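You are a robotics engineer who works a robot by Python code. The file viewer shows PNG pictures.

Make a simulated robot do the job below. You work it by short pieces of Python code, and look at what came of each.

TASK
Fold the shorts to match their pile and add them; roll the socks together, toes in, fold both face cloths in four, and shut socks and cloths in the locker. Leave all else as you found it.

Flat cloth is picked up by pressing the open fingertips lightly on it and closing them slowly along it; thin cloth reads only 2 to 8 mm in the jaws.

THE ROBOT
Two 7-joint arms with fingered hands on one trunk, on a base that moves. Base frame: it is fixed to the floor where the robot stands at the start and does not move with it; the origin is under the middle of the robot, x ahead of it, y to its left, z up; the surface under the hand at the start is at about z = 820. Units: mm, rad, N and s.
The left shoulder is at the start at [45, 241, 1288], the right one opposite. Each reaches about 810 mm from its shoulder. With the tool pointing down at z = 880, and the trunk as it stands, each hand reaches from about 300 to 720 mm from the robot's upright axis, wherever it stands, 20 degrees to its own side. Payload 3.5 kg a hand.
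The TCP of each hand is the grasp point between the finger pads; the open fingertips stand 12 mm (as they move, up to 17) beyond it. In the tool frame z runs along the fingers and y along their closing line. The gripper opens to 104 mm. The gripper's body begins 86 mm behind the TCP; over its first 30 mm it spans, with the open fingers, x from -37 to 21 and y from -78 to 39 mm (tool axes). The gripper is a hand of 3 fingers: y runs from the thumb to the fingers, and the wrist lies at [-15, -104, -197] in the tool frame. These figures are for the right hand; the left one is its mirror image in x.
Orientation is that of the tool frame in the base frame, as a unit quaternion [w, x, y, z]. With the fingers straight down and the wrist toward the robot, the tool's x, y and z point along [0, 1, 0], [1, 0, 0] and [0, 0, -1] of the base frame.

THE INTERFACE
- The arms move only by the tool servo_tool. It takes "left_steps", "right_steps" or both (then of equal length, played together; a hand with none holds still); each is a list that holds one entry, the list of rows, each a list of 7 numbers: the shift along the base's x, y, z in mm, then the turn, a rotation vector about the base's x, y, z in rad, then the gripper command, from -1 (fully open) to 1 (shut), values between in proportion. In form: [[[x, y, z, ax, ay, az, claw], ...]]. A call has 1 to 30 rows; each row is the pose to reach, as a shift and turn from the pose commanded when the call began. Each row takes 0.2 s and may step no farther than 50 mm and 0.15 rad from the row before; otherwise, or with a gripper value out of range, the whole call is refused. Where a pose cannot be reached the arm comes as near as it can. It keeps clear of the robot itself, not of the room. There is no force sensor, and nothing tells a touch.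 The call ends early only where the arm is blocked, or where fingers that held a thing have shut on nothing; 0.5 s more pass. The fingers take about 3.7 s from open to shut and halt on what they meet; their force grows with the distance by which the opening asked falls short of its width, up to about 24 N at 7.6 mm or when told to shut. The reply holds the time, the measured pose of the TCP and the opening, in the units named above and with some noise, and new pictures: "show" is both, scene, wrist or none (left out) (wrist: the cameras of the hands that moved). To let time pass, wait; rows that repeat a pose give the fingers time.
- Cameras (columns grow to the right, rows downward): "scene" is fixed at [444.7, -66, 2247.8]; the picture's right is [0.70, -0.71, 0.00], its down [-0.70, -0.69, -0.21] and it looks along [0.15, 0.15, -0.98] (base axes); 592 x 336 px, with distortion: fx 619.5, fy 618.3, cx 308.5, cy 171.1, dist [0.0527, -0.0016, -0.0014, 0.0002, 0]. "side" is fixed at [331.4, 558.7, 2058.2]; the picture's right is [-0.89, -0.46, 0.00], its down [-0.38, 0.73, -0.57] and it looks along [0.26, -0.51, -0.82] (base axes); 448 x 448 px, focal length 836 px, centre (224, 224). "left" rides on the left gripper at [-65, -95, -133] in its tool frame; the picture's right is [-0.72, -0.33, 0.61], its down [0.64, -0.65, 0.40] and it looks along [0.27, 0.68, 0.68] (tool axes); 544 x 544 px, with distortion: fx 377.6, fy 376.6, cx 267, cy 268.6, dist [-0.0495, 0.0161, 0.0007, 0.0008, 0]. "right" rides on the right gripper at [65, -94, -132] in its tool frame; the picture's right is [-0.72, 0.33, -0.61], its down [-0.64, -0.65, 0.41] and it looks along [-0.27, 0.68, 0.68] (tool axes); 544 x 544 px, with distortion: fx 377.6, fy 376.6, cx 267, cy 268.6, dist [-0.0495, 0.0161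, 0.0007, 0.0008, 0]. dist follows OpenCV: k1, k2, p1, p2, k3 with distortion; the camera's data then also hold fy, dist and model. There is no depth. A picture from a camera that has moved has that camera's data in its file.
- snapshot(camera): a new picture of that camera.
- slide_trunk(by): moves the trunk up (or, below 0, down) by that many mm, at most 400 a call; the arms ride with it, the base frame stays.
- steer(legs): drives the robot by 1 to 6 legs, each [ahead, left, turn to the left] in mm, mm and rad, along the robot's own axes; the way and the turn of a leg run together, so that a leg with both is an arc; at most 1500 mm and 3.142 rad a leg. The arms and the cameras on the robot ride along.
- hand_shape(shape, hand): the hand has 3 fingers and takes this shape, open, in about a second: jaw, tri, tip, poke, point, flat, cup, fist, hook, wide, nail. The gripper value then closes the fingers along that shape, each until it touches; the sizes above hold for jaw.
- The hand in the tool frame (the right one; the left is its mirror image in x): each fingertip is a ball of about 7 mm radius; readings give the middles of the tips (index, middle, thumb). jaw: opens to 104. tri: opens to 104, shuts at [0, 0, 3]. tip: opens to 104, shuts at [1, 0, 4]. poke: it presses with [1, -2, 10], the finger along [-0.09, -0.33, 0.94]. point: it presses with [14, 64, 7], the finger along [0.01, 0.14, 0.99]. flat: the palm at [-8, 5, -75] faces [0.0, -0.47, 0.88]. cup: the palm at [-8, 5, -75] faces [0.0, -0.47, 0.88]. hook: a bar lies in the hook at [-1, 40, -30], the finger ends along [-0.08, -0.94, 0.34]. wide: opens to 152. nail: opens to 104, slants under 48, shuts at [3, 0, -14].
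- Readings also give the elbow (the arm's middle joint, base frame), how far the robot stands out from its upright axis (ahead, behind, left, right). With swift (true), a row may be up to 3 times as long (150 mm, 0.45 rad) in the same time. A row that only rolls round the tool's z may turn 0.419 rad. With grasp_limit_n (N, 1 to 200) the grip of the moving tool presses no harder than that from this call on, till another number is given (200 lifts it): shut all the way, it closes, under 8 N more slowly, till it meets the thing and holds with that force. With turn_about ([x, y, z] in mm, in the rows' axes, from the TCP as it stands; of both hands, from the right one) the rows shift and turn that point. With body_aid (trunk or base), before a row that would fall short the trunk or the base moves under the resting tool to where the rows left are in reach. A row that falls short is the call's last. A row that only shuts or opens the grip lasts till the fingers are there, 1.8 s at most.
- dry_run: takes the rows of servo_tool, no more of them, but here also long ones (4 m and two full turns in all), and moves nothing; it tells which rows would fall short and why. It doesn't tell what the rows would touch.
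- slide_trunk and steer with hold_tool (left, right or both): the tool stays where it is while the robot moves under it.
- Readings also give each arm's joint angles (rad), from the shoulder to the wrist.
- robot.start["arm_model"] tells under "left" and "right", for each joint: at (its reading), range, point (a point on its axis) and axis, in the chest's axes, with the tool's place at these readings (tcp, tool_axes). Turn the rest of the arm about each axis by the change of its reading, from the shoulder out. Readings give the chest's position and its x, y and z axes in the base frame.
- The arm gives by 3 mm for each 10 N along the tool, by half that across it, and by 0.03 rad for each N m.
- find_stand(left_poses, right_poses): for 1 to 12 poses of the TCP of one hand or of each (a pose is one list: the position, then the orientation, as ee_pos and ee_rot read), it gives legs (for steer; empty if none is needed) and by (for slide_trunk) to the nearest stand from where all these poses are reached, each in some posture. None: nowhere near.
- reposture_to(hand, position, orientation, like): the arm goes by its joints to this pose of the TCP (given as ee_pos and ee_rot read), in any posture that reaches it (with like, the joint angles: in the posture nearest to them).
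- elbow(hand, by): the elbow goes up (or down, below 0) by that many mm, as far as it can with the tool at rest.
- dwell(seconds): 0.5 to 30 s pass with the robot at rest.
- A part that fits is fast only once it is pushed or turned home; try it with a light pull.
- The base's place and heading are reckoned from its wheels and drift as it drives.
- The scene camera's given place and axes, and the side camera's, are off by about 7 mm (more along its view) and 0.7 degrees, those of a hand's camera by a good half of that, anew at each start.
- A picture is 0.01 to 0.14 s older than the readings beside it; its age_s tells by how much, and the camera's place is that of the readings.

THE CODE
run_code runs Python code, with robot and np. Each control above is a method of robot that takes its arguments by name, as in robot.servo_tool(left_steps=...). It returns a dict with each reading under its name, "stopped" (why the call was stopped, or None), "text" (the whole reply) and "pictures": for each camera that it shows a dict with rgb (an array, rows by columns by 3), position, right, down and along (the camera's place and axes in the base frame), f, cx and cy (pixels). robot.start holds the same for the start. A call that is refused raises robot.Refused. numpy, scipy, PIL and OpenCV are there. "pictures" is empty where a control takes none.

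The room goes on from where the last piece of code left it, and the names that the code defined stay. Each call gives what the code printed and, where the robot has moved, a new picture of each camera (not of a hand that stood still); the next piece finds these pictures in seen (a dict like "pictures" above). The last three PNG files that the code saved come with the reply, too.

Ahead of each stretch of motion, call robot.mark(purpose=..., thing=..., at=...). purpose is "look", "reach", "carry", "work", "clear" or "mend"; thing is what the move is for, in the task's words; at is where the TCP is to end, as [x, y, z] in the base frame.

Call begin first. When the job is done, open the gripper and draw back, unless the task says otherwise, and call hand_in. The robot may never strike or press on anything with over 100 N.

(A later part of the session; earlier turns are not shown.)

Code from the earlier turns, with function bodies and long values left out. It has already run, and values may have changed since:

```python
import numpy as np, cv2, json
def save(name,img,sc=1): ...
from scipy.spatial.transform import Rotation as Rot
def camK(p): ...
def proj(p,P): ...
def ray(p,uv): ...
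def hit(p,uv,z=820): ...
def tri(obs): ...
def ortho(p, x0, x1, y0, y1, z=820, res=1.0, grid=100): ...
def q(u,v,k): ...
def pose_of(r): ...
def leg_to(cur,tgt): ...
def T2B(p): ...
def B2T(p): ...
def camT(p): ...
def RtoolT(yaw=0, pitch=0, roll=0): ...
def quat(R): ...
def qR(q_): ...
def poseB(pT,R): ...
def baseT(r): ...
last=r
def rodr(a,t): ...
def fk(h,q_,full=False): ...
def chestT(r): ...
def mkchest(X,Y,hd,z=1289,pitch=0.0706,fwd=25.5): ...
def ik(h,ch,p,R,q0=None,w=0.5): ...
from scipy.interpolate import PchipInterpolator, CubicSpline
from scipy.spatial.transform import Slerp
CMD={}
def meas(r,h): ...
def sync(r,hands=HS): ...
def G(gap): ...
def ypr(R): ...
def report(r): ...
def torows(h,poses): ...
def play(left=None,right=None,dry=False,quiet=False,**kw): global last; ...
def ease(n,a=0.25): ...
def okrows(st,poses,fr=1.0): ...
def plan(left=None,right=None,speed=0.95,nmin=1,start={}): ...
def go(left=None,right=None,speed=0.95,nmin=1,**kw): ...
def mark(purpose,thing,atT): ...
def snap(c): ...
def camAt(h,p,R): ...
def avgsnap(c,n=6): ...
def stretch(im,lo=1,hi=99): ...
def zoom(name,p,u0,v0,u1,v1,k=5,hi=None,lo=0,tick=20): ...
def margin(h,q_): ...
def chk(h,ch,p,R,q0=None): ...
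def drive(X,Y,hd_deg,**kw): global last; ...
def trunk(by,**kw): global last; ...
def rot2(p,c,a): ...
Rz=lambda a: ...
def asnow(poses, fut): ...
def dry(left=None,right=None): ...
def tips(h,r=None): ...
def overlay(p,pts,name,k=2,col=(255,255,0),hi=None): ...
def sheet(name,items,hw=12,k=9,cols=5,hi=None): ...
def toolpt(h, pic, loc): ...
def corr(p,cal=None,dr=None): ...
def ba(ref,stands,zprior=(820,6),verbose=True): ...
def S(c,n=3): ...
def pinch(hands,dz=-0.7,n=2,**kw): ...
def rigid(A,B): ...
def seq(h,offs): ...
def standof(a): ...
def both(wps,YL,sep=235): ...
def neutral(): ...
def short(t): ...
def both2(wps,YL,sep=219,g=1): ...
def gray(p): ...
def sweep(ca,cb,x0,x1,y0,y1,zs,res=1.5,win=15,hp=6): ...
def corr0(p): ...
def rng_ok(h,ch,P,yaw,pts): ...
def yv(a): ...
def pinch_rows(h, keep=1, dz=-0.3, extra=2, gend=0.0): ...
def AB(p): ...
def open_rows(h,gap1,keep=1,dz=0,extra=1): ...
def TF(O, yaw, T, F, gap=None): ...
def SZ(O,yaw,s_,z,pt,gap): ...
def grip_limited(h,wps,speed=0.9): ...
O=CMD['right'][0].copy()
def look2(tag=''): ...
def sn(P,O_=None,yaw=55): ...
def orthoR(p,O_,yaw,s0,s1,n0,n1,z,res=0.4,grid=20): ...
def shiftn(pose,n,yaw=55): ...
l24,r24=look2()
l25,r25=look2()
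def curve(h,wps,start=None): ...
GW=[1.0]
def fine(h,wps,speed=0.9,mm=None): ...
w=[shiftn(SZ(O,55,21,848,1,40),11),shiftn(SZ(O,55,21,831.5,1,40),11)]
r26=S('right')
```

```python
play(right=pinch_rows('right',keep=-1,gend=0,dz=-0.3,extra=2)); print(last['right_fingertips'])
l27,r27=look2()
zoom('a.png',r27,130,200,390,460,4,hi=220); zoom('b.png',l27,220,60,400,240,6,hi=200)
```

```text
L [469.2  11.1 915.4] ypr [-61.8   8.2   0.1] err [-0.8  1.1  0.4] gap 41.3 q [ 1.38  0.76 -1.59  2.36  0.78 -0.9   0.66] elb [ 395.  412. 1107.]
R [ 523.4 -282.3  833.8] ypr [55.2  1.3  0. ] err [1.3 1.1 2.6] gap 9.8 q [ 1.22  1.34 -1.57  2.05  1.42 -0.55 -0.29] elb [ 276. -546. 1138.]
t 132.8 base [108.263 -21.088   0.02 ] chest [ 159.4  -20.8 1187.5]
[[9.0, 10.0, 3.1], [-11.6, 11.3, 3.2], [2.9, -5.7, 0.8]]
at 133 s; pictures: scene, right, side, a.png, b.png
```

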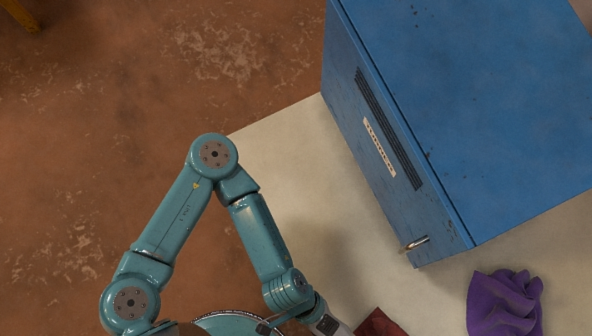

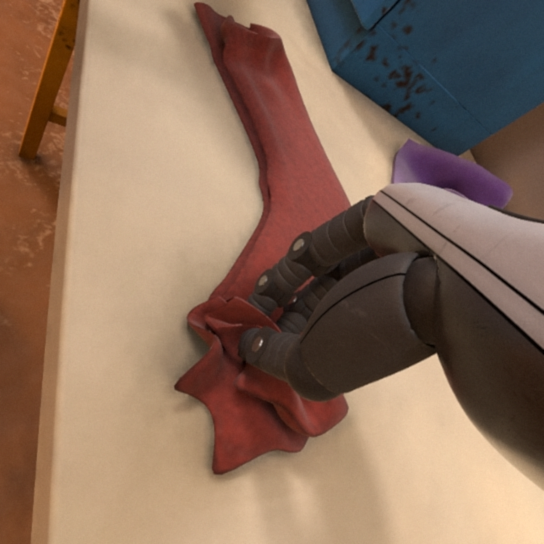

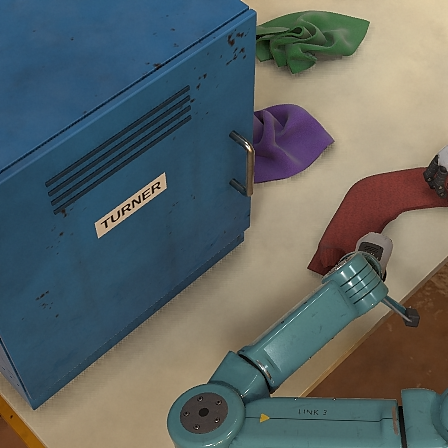

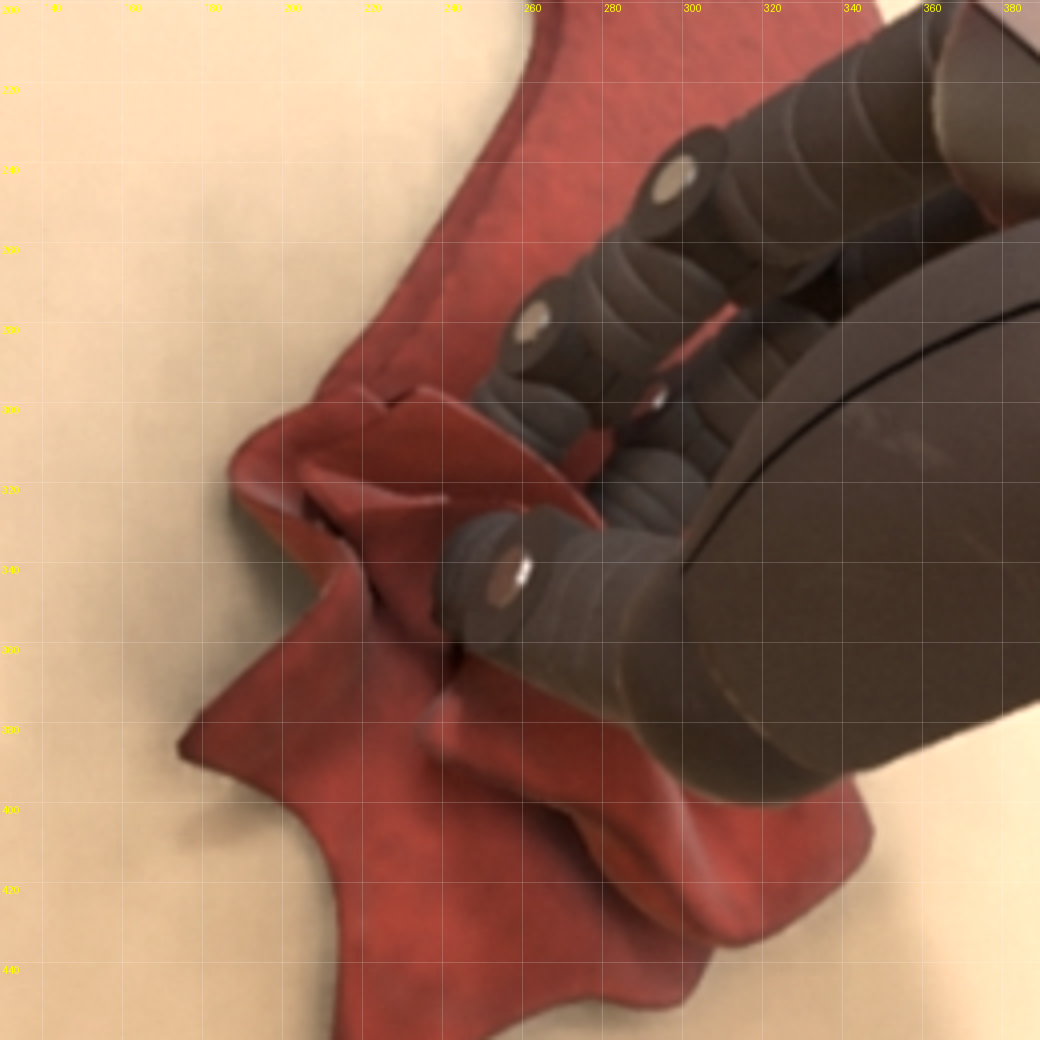

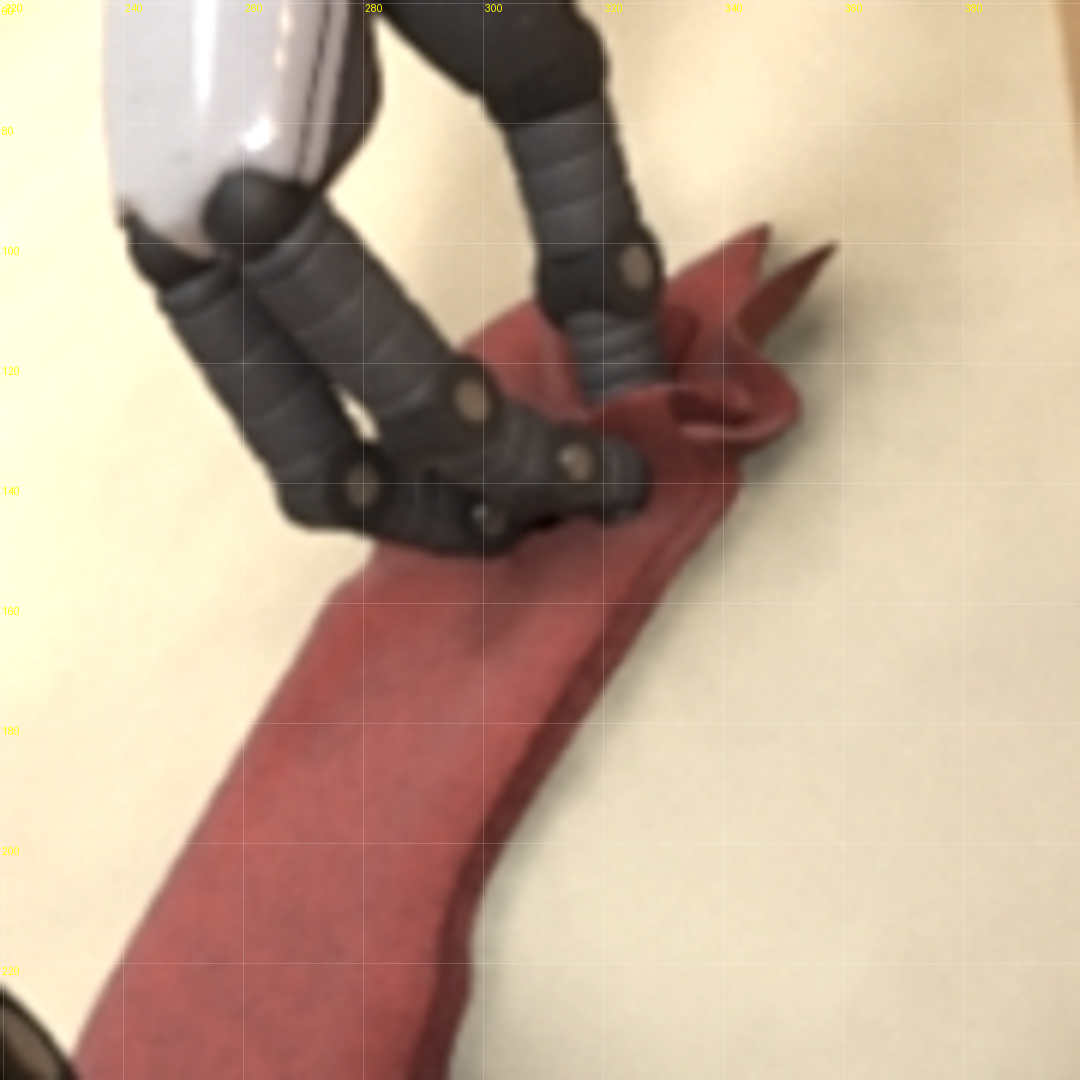

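```python
N0=6
w=[shiftn(SZ(O,55,10,846,-12,0),10),shiftn(SZ(O,55,35,862,-45,0),8),shiftn(SZ(O,55,68,859,-72,0),N0)]
play(right=fine('right',w)); l28,r28=look2()
zoom('a.png',r28,130,220,390,480,4,hi=220); zoom('b.png',l28,220,60,400,240,6,hi=200)
```

```text
L [469.3  10.6 915.5] ypr [-61.8   8.2   0.1] err [-0.7  0.6  0.5] gap 41.3 q [ 1.38  0.76 -1.59  2.36  0.78 -0.89  0.66] elb [ 395.  412. 1107.]
R [ 563.4 -232.7  859.1] ypr [ 55.2 -72.1   0. ] err [0.  0.4 0.1] gap 4.3 q [ 1.48  0.24 -1.78  1.06  1.45 -1.85 -0.08] elb [ 476. -298. 1112.]
t 135.5 base [108.263 -21.088   0.02 ] chest [ 159.5  -21.2 1187.9]
at 136 s; pictures: scene, right, side, a.png, b.png
```

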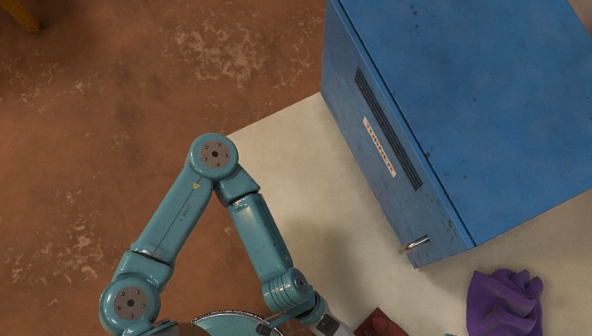

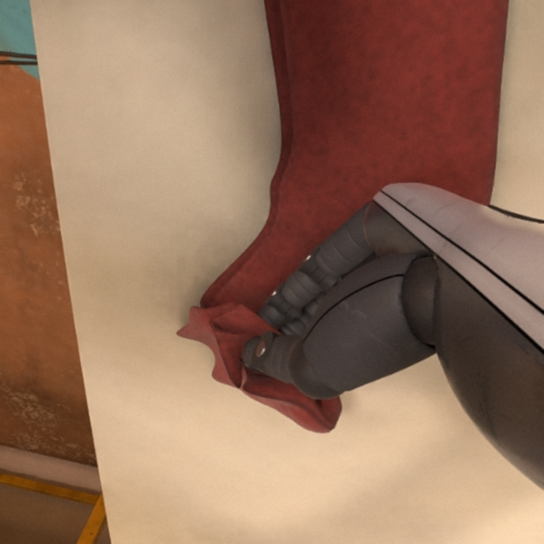

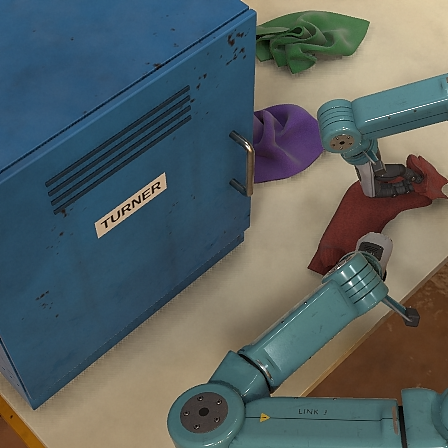

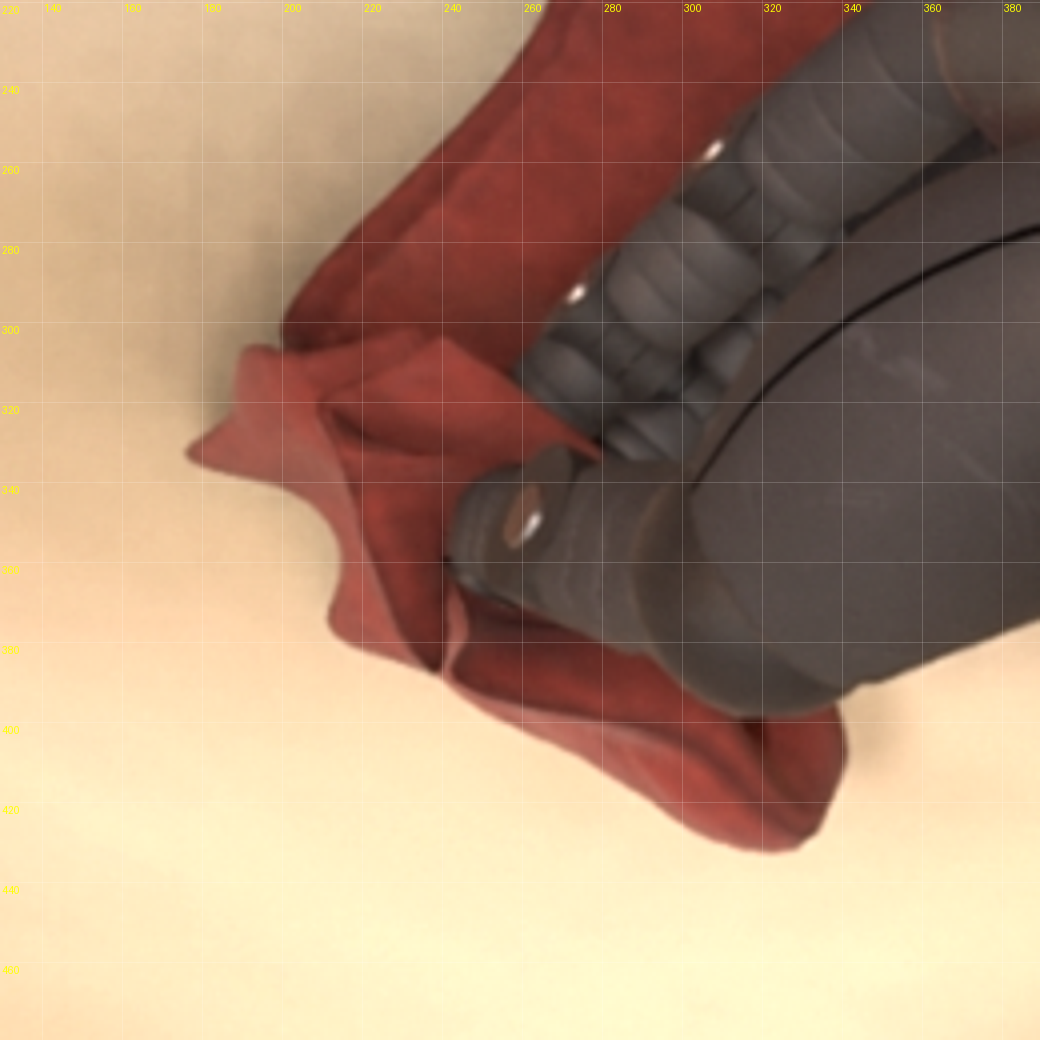

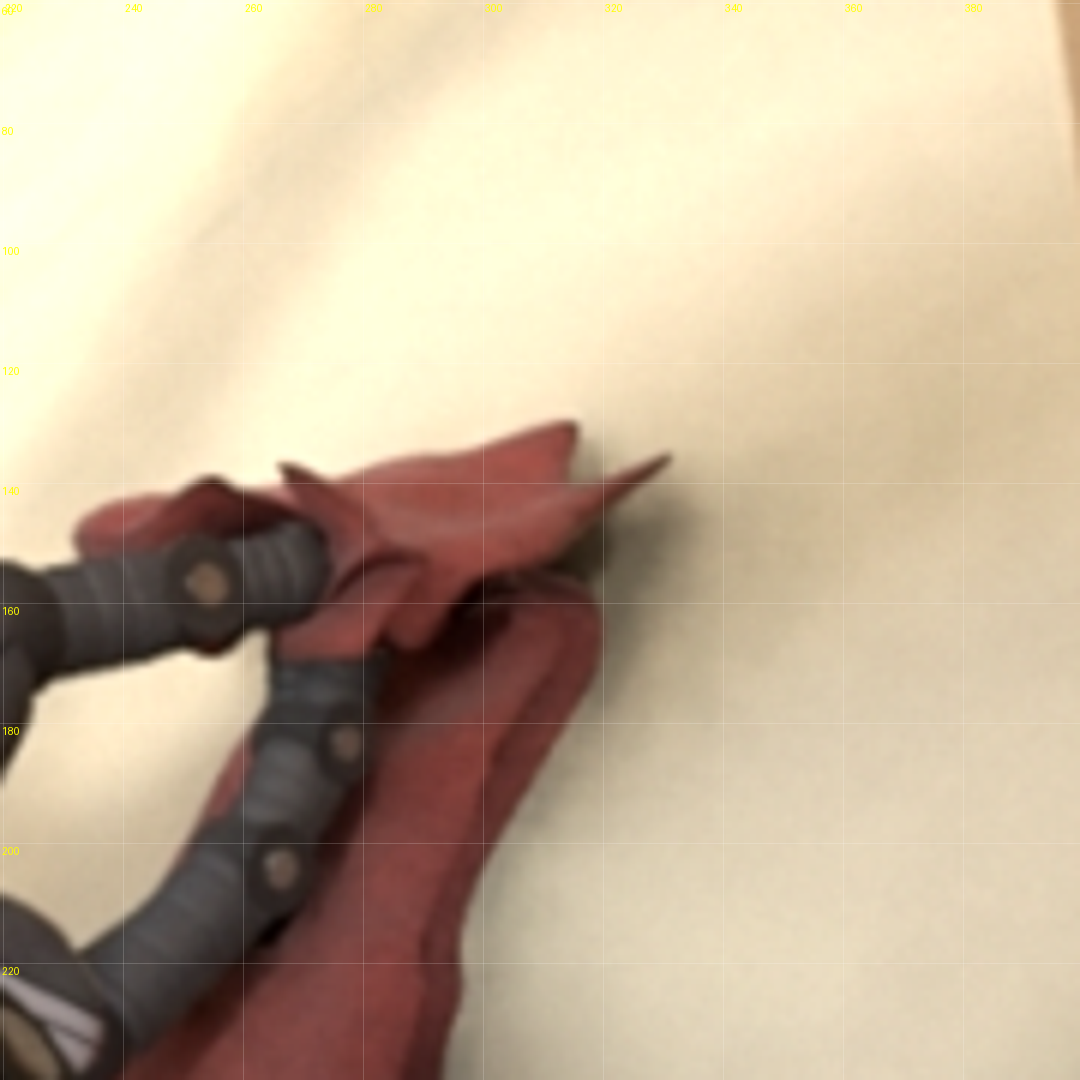

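```python
w=[shiftn(SZ(O,55,80,857,-68,0),N0)]+[shiftn(TF(O,55,T,F_),N0) for T,F_ in[((79,857),(94,842)),((83,850),(113,840)),((92,846),(132,846))]]
play(right=fine('right',w)); l29,r29=look2()
zoom('a.png',r29,110,220,390,520,3.5,hi=220); zoom('b.png',l29,200,80,380,260,6,hi=200)
```

```text
L [469.3  10.8 915.4] ypr [-61.7   8.2   0. ] err [-0.7  0.8  0.4] gap 41.3 q [ 1.38  0.76 -1.59  2.36  0.78 -0.89  0.66] elb [ 395.  412. 1107.]
R [ 588.3 -197.1  849.5] ypr [55.2 -0.   0. ] err [-0.4 -0.1  0. ] gap 25.0 q [ 1.25  1.   -1.45  1.9   1.26 -0.75 -0.03] elb [ 359. -495. 1104.]
t 138.1 base [108.263 -21.088   0.02 ] chest [ 159.6  -21.1 1187.6]
at 139 s; pictures: scene, right, side, a.png, b.png
```

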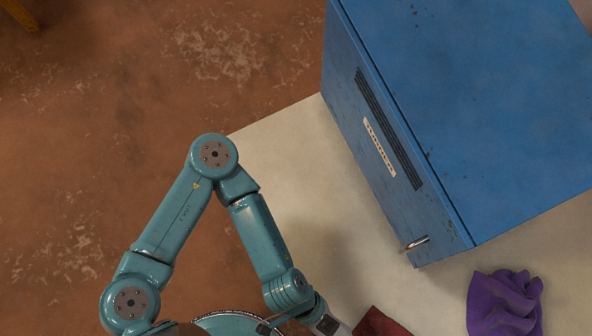

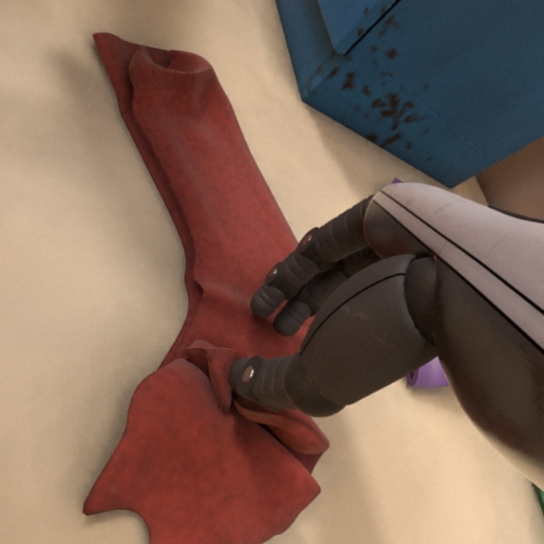

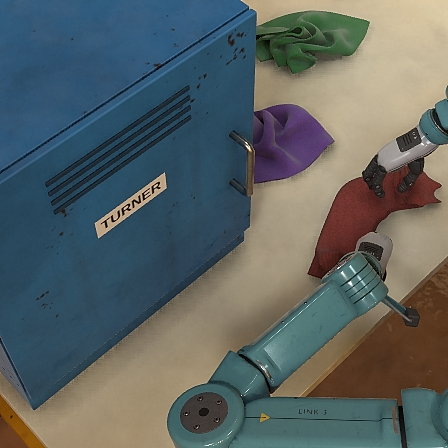

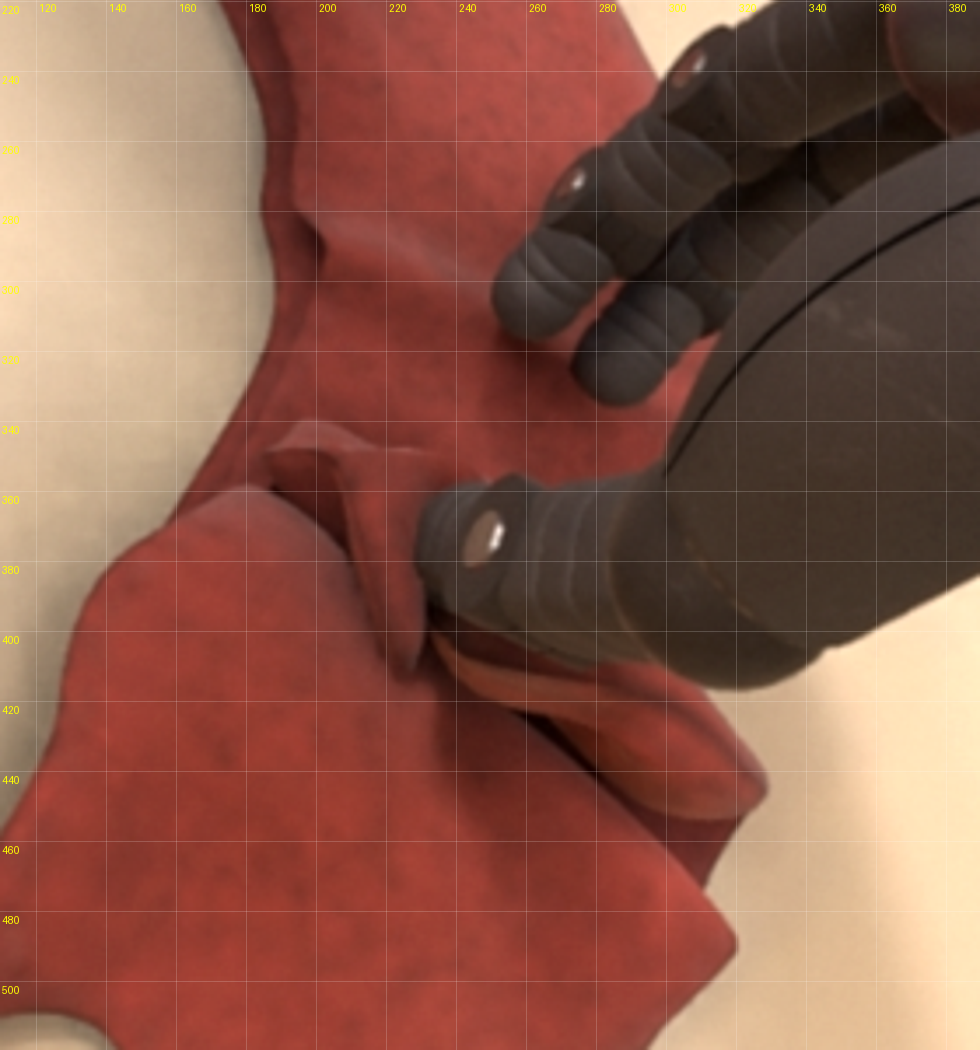

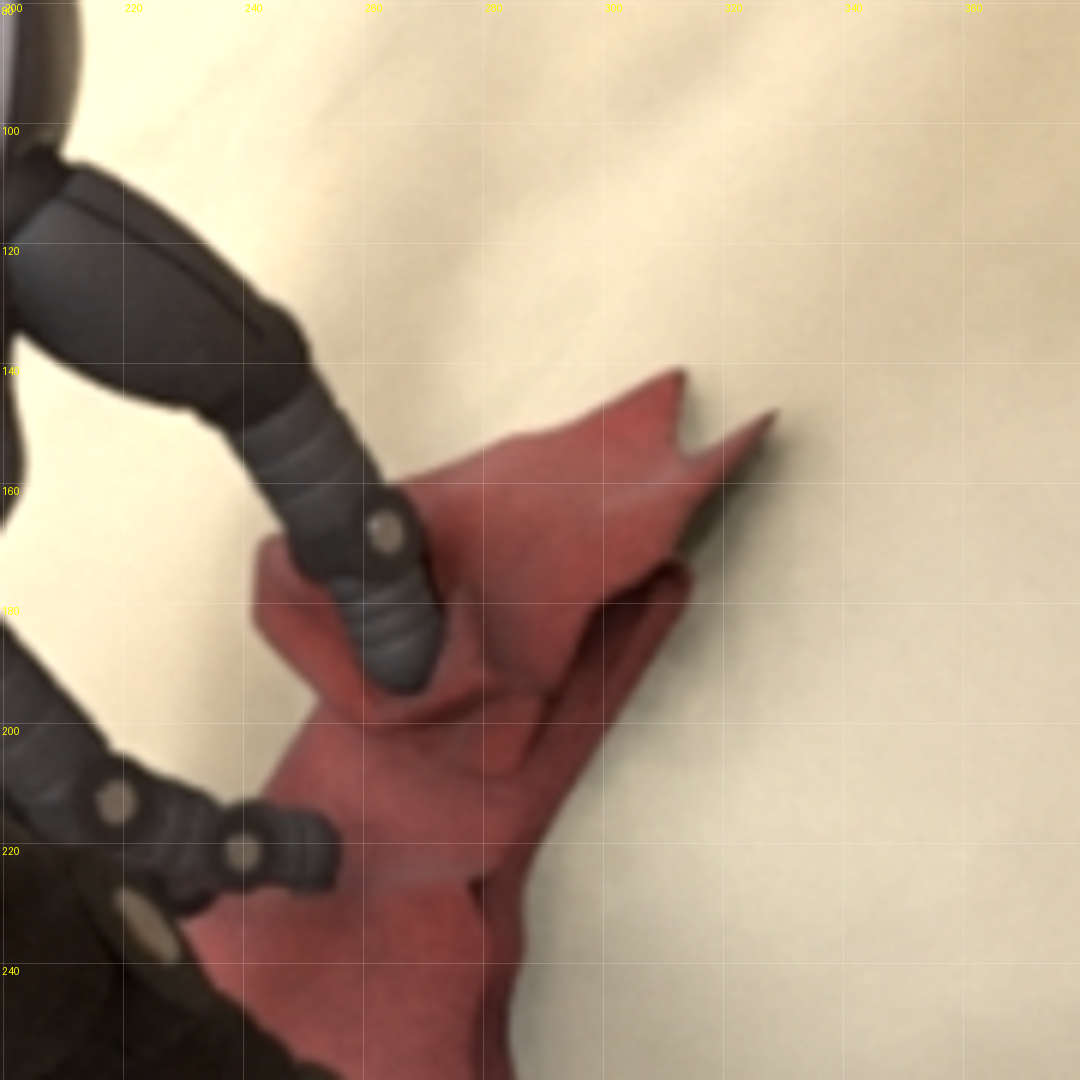

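```python
sd5=S('side')
cl,cr,cs=corr(l29),corr(r29),corr(sd5)
for nm,a,b_ in[('neartip',(329,148),(83,513)),('notch',(315,156),(128,510)),('Afront',(281,208),(197,341)),('ridge near',(288,196),(180,359))]:
    X,e=tri([(cl,a),(cr,b_)]); print(nm,sn(X),e)
print('bend',sn(hit(cl,(314,176),826)))
save('a.png',np.hstack([orthoR(r29,O,55,-20,260,-80,160,832,res=0.5),orthoR(sd5,O,55,-20,260,-80,160,832,res=0.5)]))
```

```text
neartip [ 21.3  30.2 823.4] [0.2, 0.2]
notch [ 29.9  14.5 822. ] [1.4, 1.4]
Afront [102.1  26.4 828.9] [2.2, 2.2]
ridge near [ 88.4  29.6 831.4] [2.5, 2.5]
bend [ 59.5  38.6 826. ]
at 139 s; pictures: a.png
```

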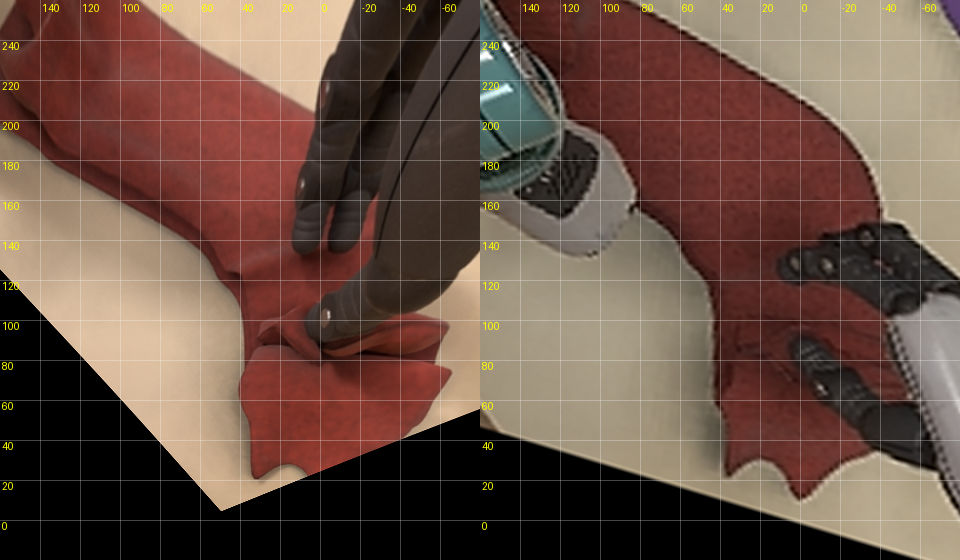

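```python
N0=-2
def tf(T,F_,n=None,yaw=55,gap=None): return shiftn(TF(O,yaw,T,F_,gap),N0 if n is None else n,yaw)
w=[tf((88,866),(130,868),4),tf((35,858),(80,866),0),tf((22,836),(67,846)),tf((21,828),(66,838))]
rows=fine('right',w)
rows+=[tf((21,827.8),(66,837)),tf((15,827.8),(60,837)),tf((8,827.8),(53,836)),tf((2,827.8),(48,833)),tf((1,827.6),(47,829)),tf((1,827.2),(47,827.0))]
mark('work','socks',rows[-1][0])
play(right=rows); l30,r30=look2()
zoom('a.png',r30,110,180,390,480,3.5,hi=220); zoom('b.png',l30,220,60,400,240,6,hi=200)
```

```text
L [468.8  11.5 915.2] ypr [-61.8   8.2   0.1] err [-1.2  1.5  0.2] gap 41.3 q [ 1.38  0.76 -1.59  2.35  0.77 -0.89  0.66] elb [ 395.  412. 1107.]
R [ 546.9 -270.2  839.4] ypr [55.1  1.3 -0.2] err [2.1 3.5 8.8] gap 33.5 q [ 1.18  1.26 -1.48  2.    1.41 -0.6  -0.27] elb [ 294. -537. 1128.]
t 141.1 base [108.263 -21.088   0.02 ] chest [ 158.6  -20.2 1188.6]
at 141 s; pictures: scene, right, side, a.png, b.png
```

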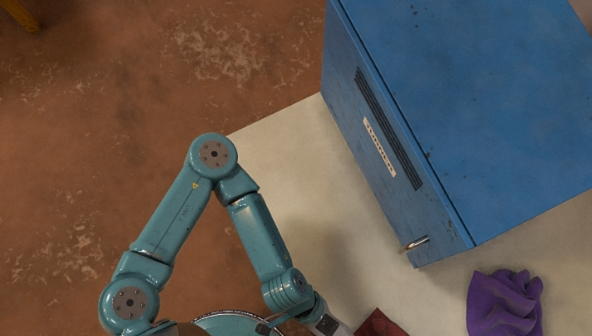

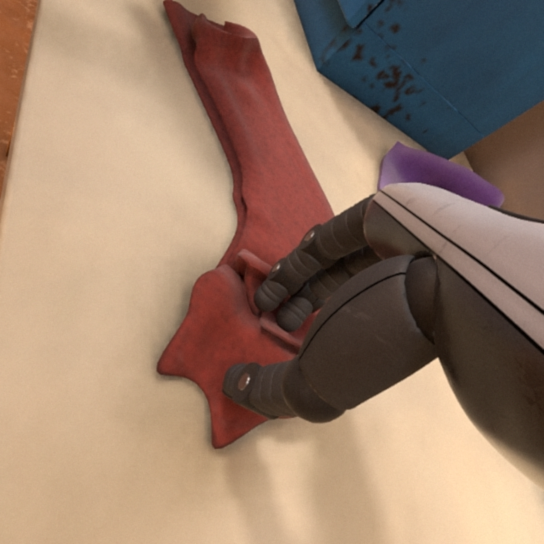

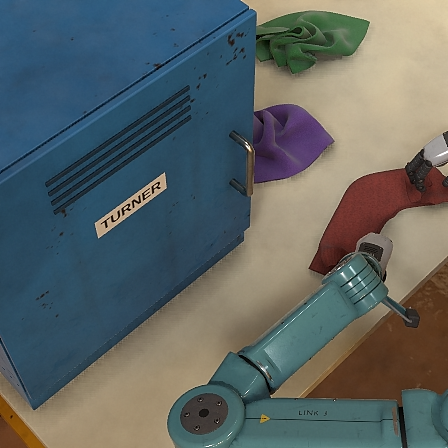

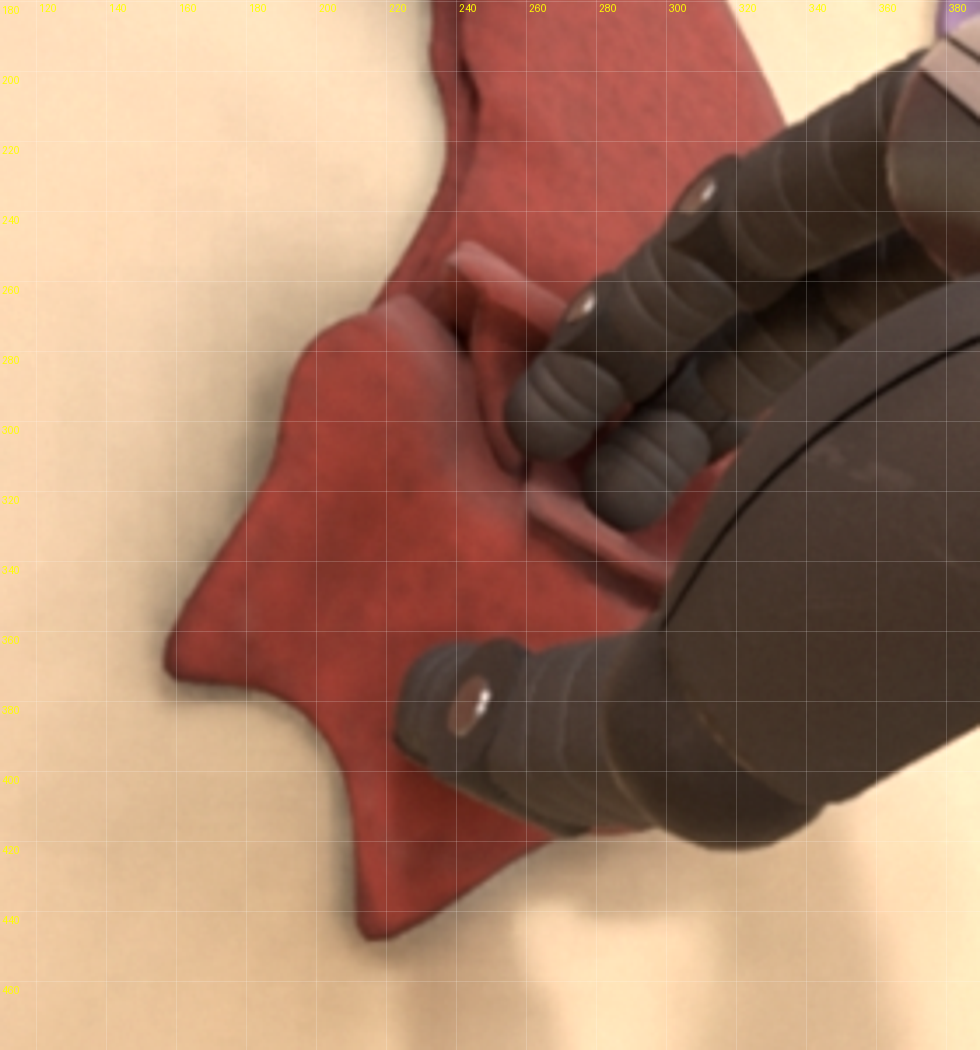

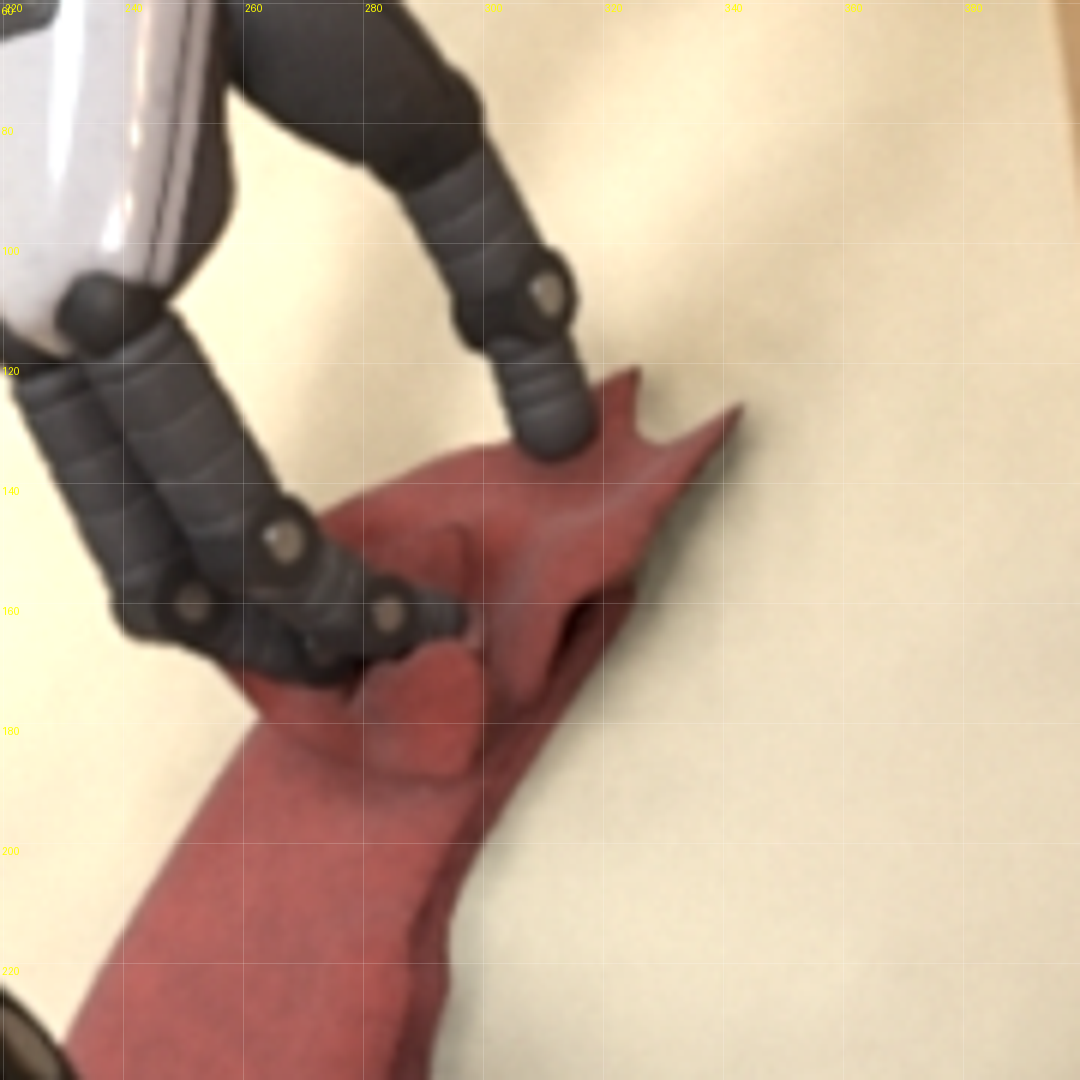

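```python
rows=[tf((3,836),(52,836)),tf((-1,834),(52,835)),tf((-5,830),(52,834)),tf((-5,827.5),(52,833.3)),tf((-5,827.5),(52,833.3))]
play(right=rows); print(np.round([sn(t) for t in tips('right')],1))
rows=[tf((sT,827.5+max(0,sT-24)*0.15),(52-max(0,sT-15)*0.2,833.3)) for sT in np.arange(0,36,5)]
rows[-1]=(rows[-1][0],rows[-1][1],1.0); rows+=[rows[-1]]
play(right=rows); print(np.round([sn(t) for t in tips('right')],1)); l31,r31=look2()
zoom('a.png',r31,110,180,390,480,3.5,hi=220); zoom('b.png',l31,220,60,400,240,6,hi=200)
```

```text
L [469.   11.  915.5] ypr [-61.8   8.2   0.1] err [-1.   1.   0.5] gap 41.3 q [ 1.38  0.76 -1.59  2.36  0.77 -0.89  0.66] elb [ 395.  412. 1107.]
R [ 544.5 -274.   837.2] ypr [55.1  6.6 -0.1] err [0.3 0.4 3.3] gap 43.7 q [ 1.13  1.31 -1.48  1.99  1.54 -0.48 -0.43] elb [ 280. -543. 1130.]
t 142.6 base [108.263 -21.088   0.02 ] chest [ 158.8  -20.9 1188.5]
[[ 53.    4.2 837.1]
 [ 54.5 -12.8 836.5]
 [ -4.3  -1.9 831.2]]
L [469.2  11.2 915.4] ypr [-61.8   8.2   0.1] err [-0.8  1.2  0.4] gap 41.3 q [ 1.38  0.76 -1.59  2.36  0.77 -0.89  0.66] elb [ 395.  413. 1107.]
R [ 554.6 -260.2  838.4] ypr [54.9 18.  -0.1] err [ 0.5 -0.   3.8] gap 0.4 q [ 0.96  1.31 -1.39  1.94  1.97 -0.28 -0.91] elb [ 270. -544. 1119.]
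t 145.1 base [108.357 -21.055   0.02 ] chest [ 159.1  -20.7 1188.5]
[[ 49.8   4.  836.2]
 [ 48.8 -12.9 835.4]
 [ 29.6  -2.2 831. ]]
at 146 s; pictures: scene, right, side, a.png, b.png
```

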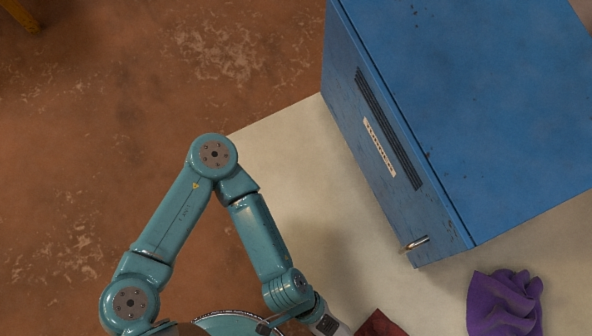

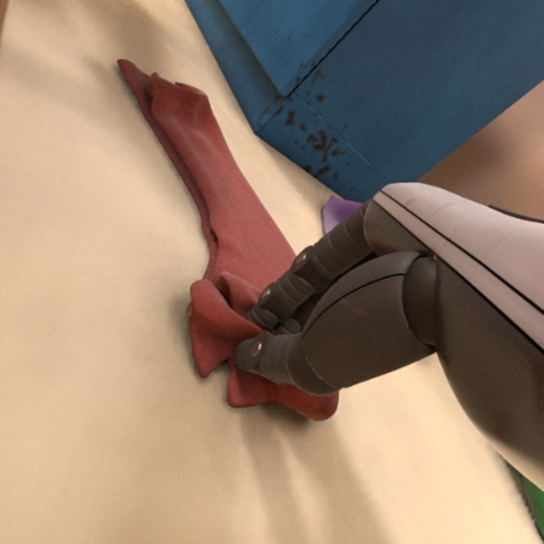

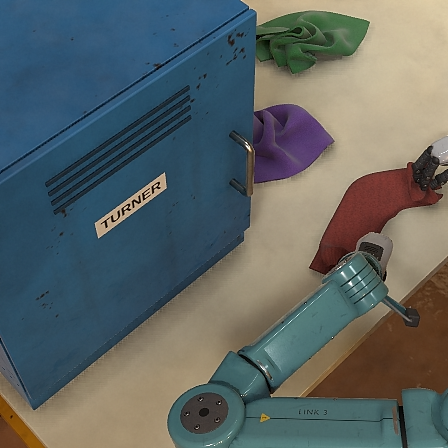

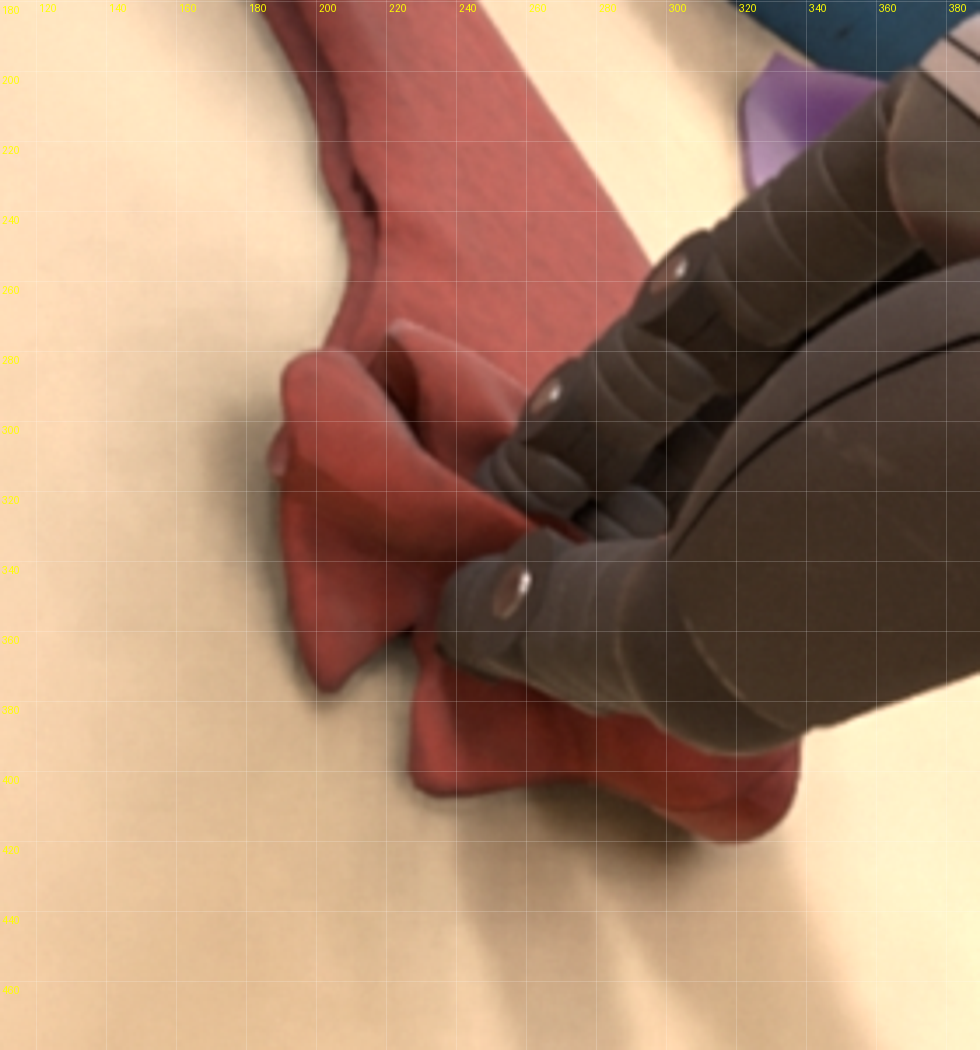

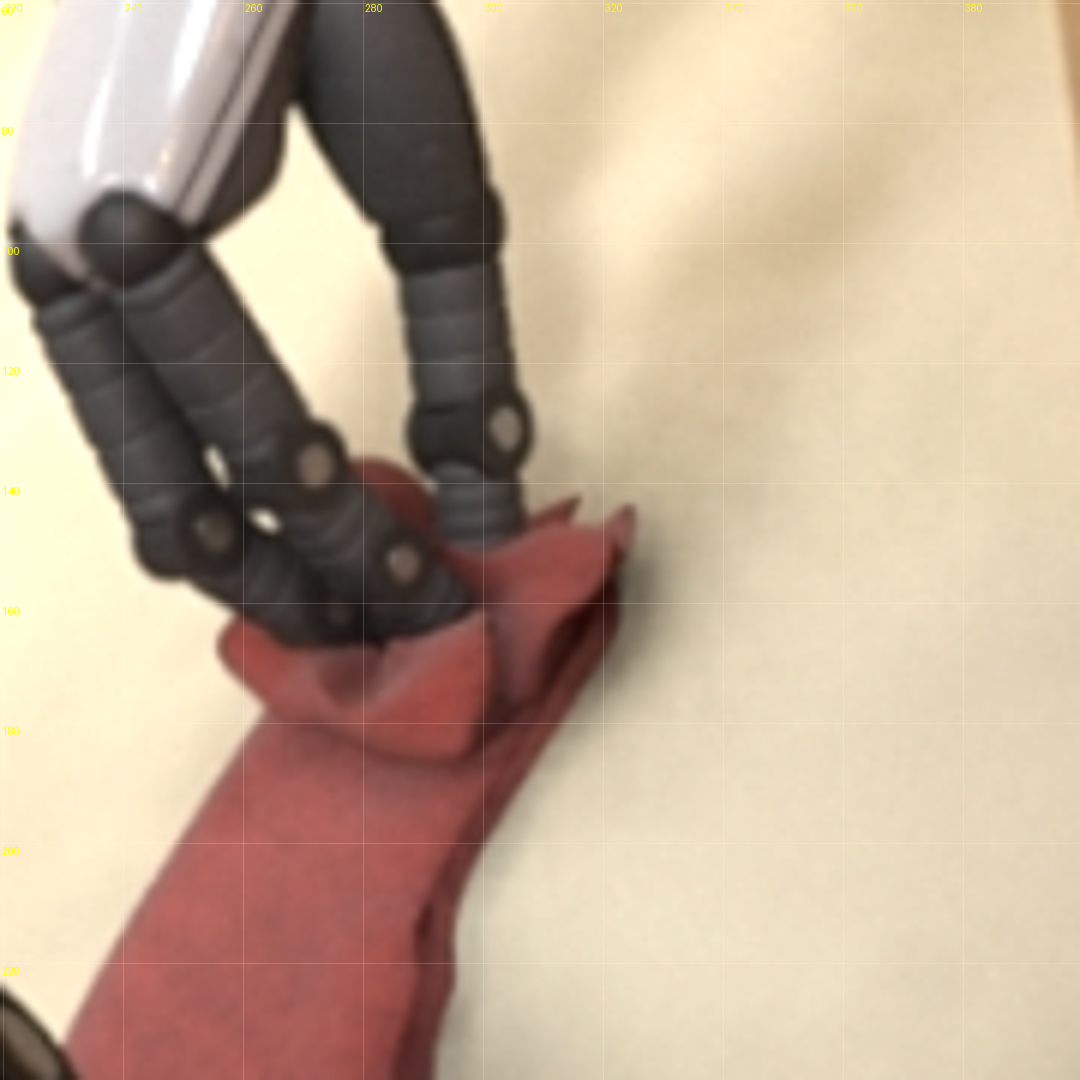

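```python
w=[shiftn(SZ(O,55,42,848,5,0),-1),shiftn(SZ(O,55,58,864,-35,0),0),shiftn(SZ(O,55,84,860,-72,0),1)]
play(right=fine('right',w)); l32,r32=look2()
zoom('a.png',r32,130,220,390,480,4,hi=220); zoom('b.png',l32,210,90,370,250,6,hi=200)
```

```text
L [469.3  10.6 915.5] ypr [-61.8   8.2   0.1] err [-0.7  0.6  0.5] gap 41.3 q [ 1.38  0.76 -1.59  2.36  0.78 -0.89  0.66] elb [ 395.  412. 1107.]
R [ 576.3 -222.9  859.9] ypr [ 55.6 -71.8   0.6] err [-0.4 -0.1 -0.1] gap 0.0 q [ 1.51  0.17 -1.82  0.94  1.49 -1.82 -0.13] elb [ 479. -277. 1116.]
t 148.6 base [108.263 -21.088   0.02 ] chest [ 159.5  -21.3 1188. ]
at 150 s; pictures: scene, right, side, a.png, b.png
```

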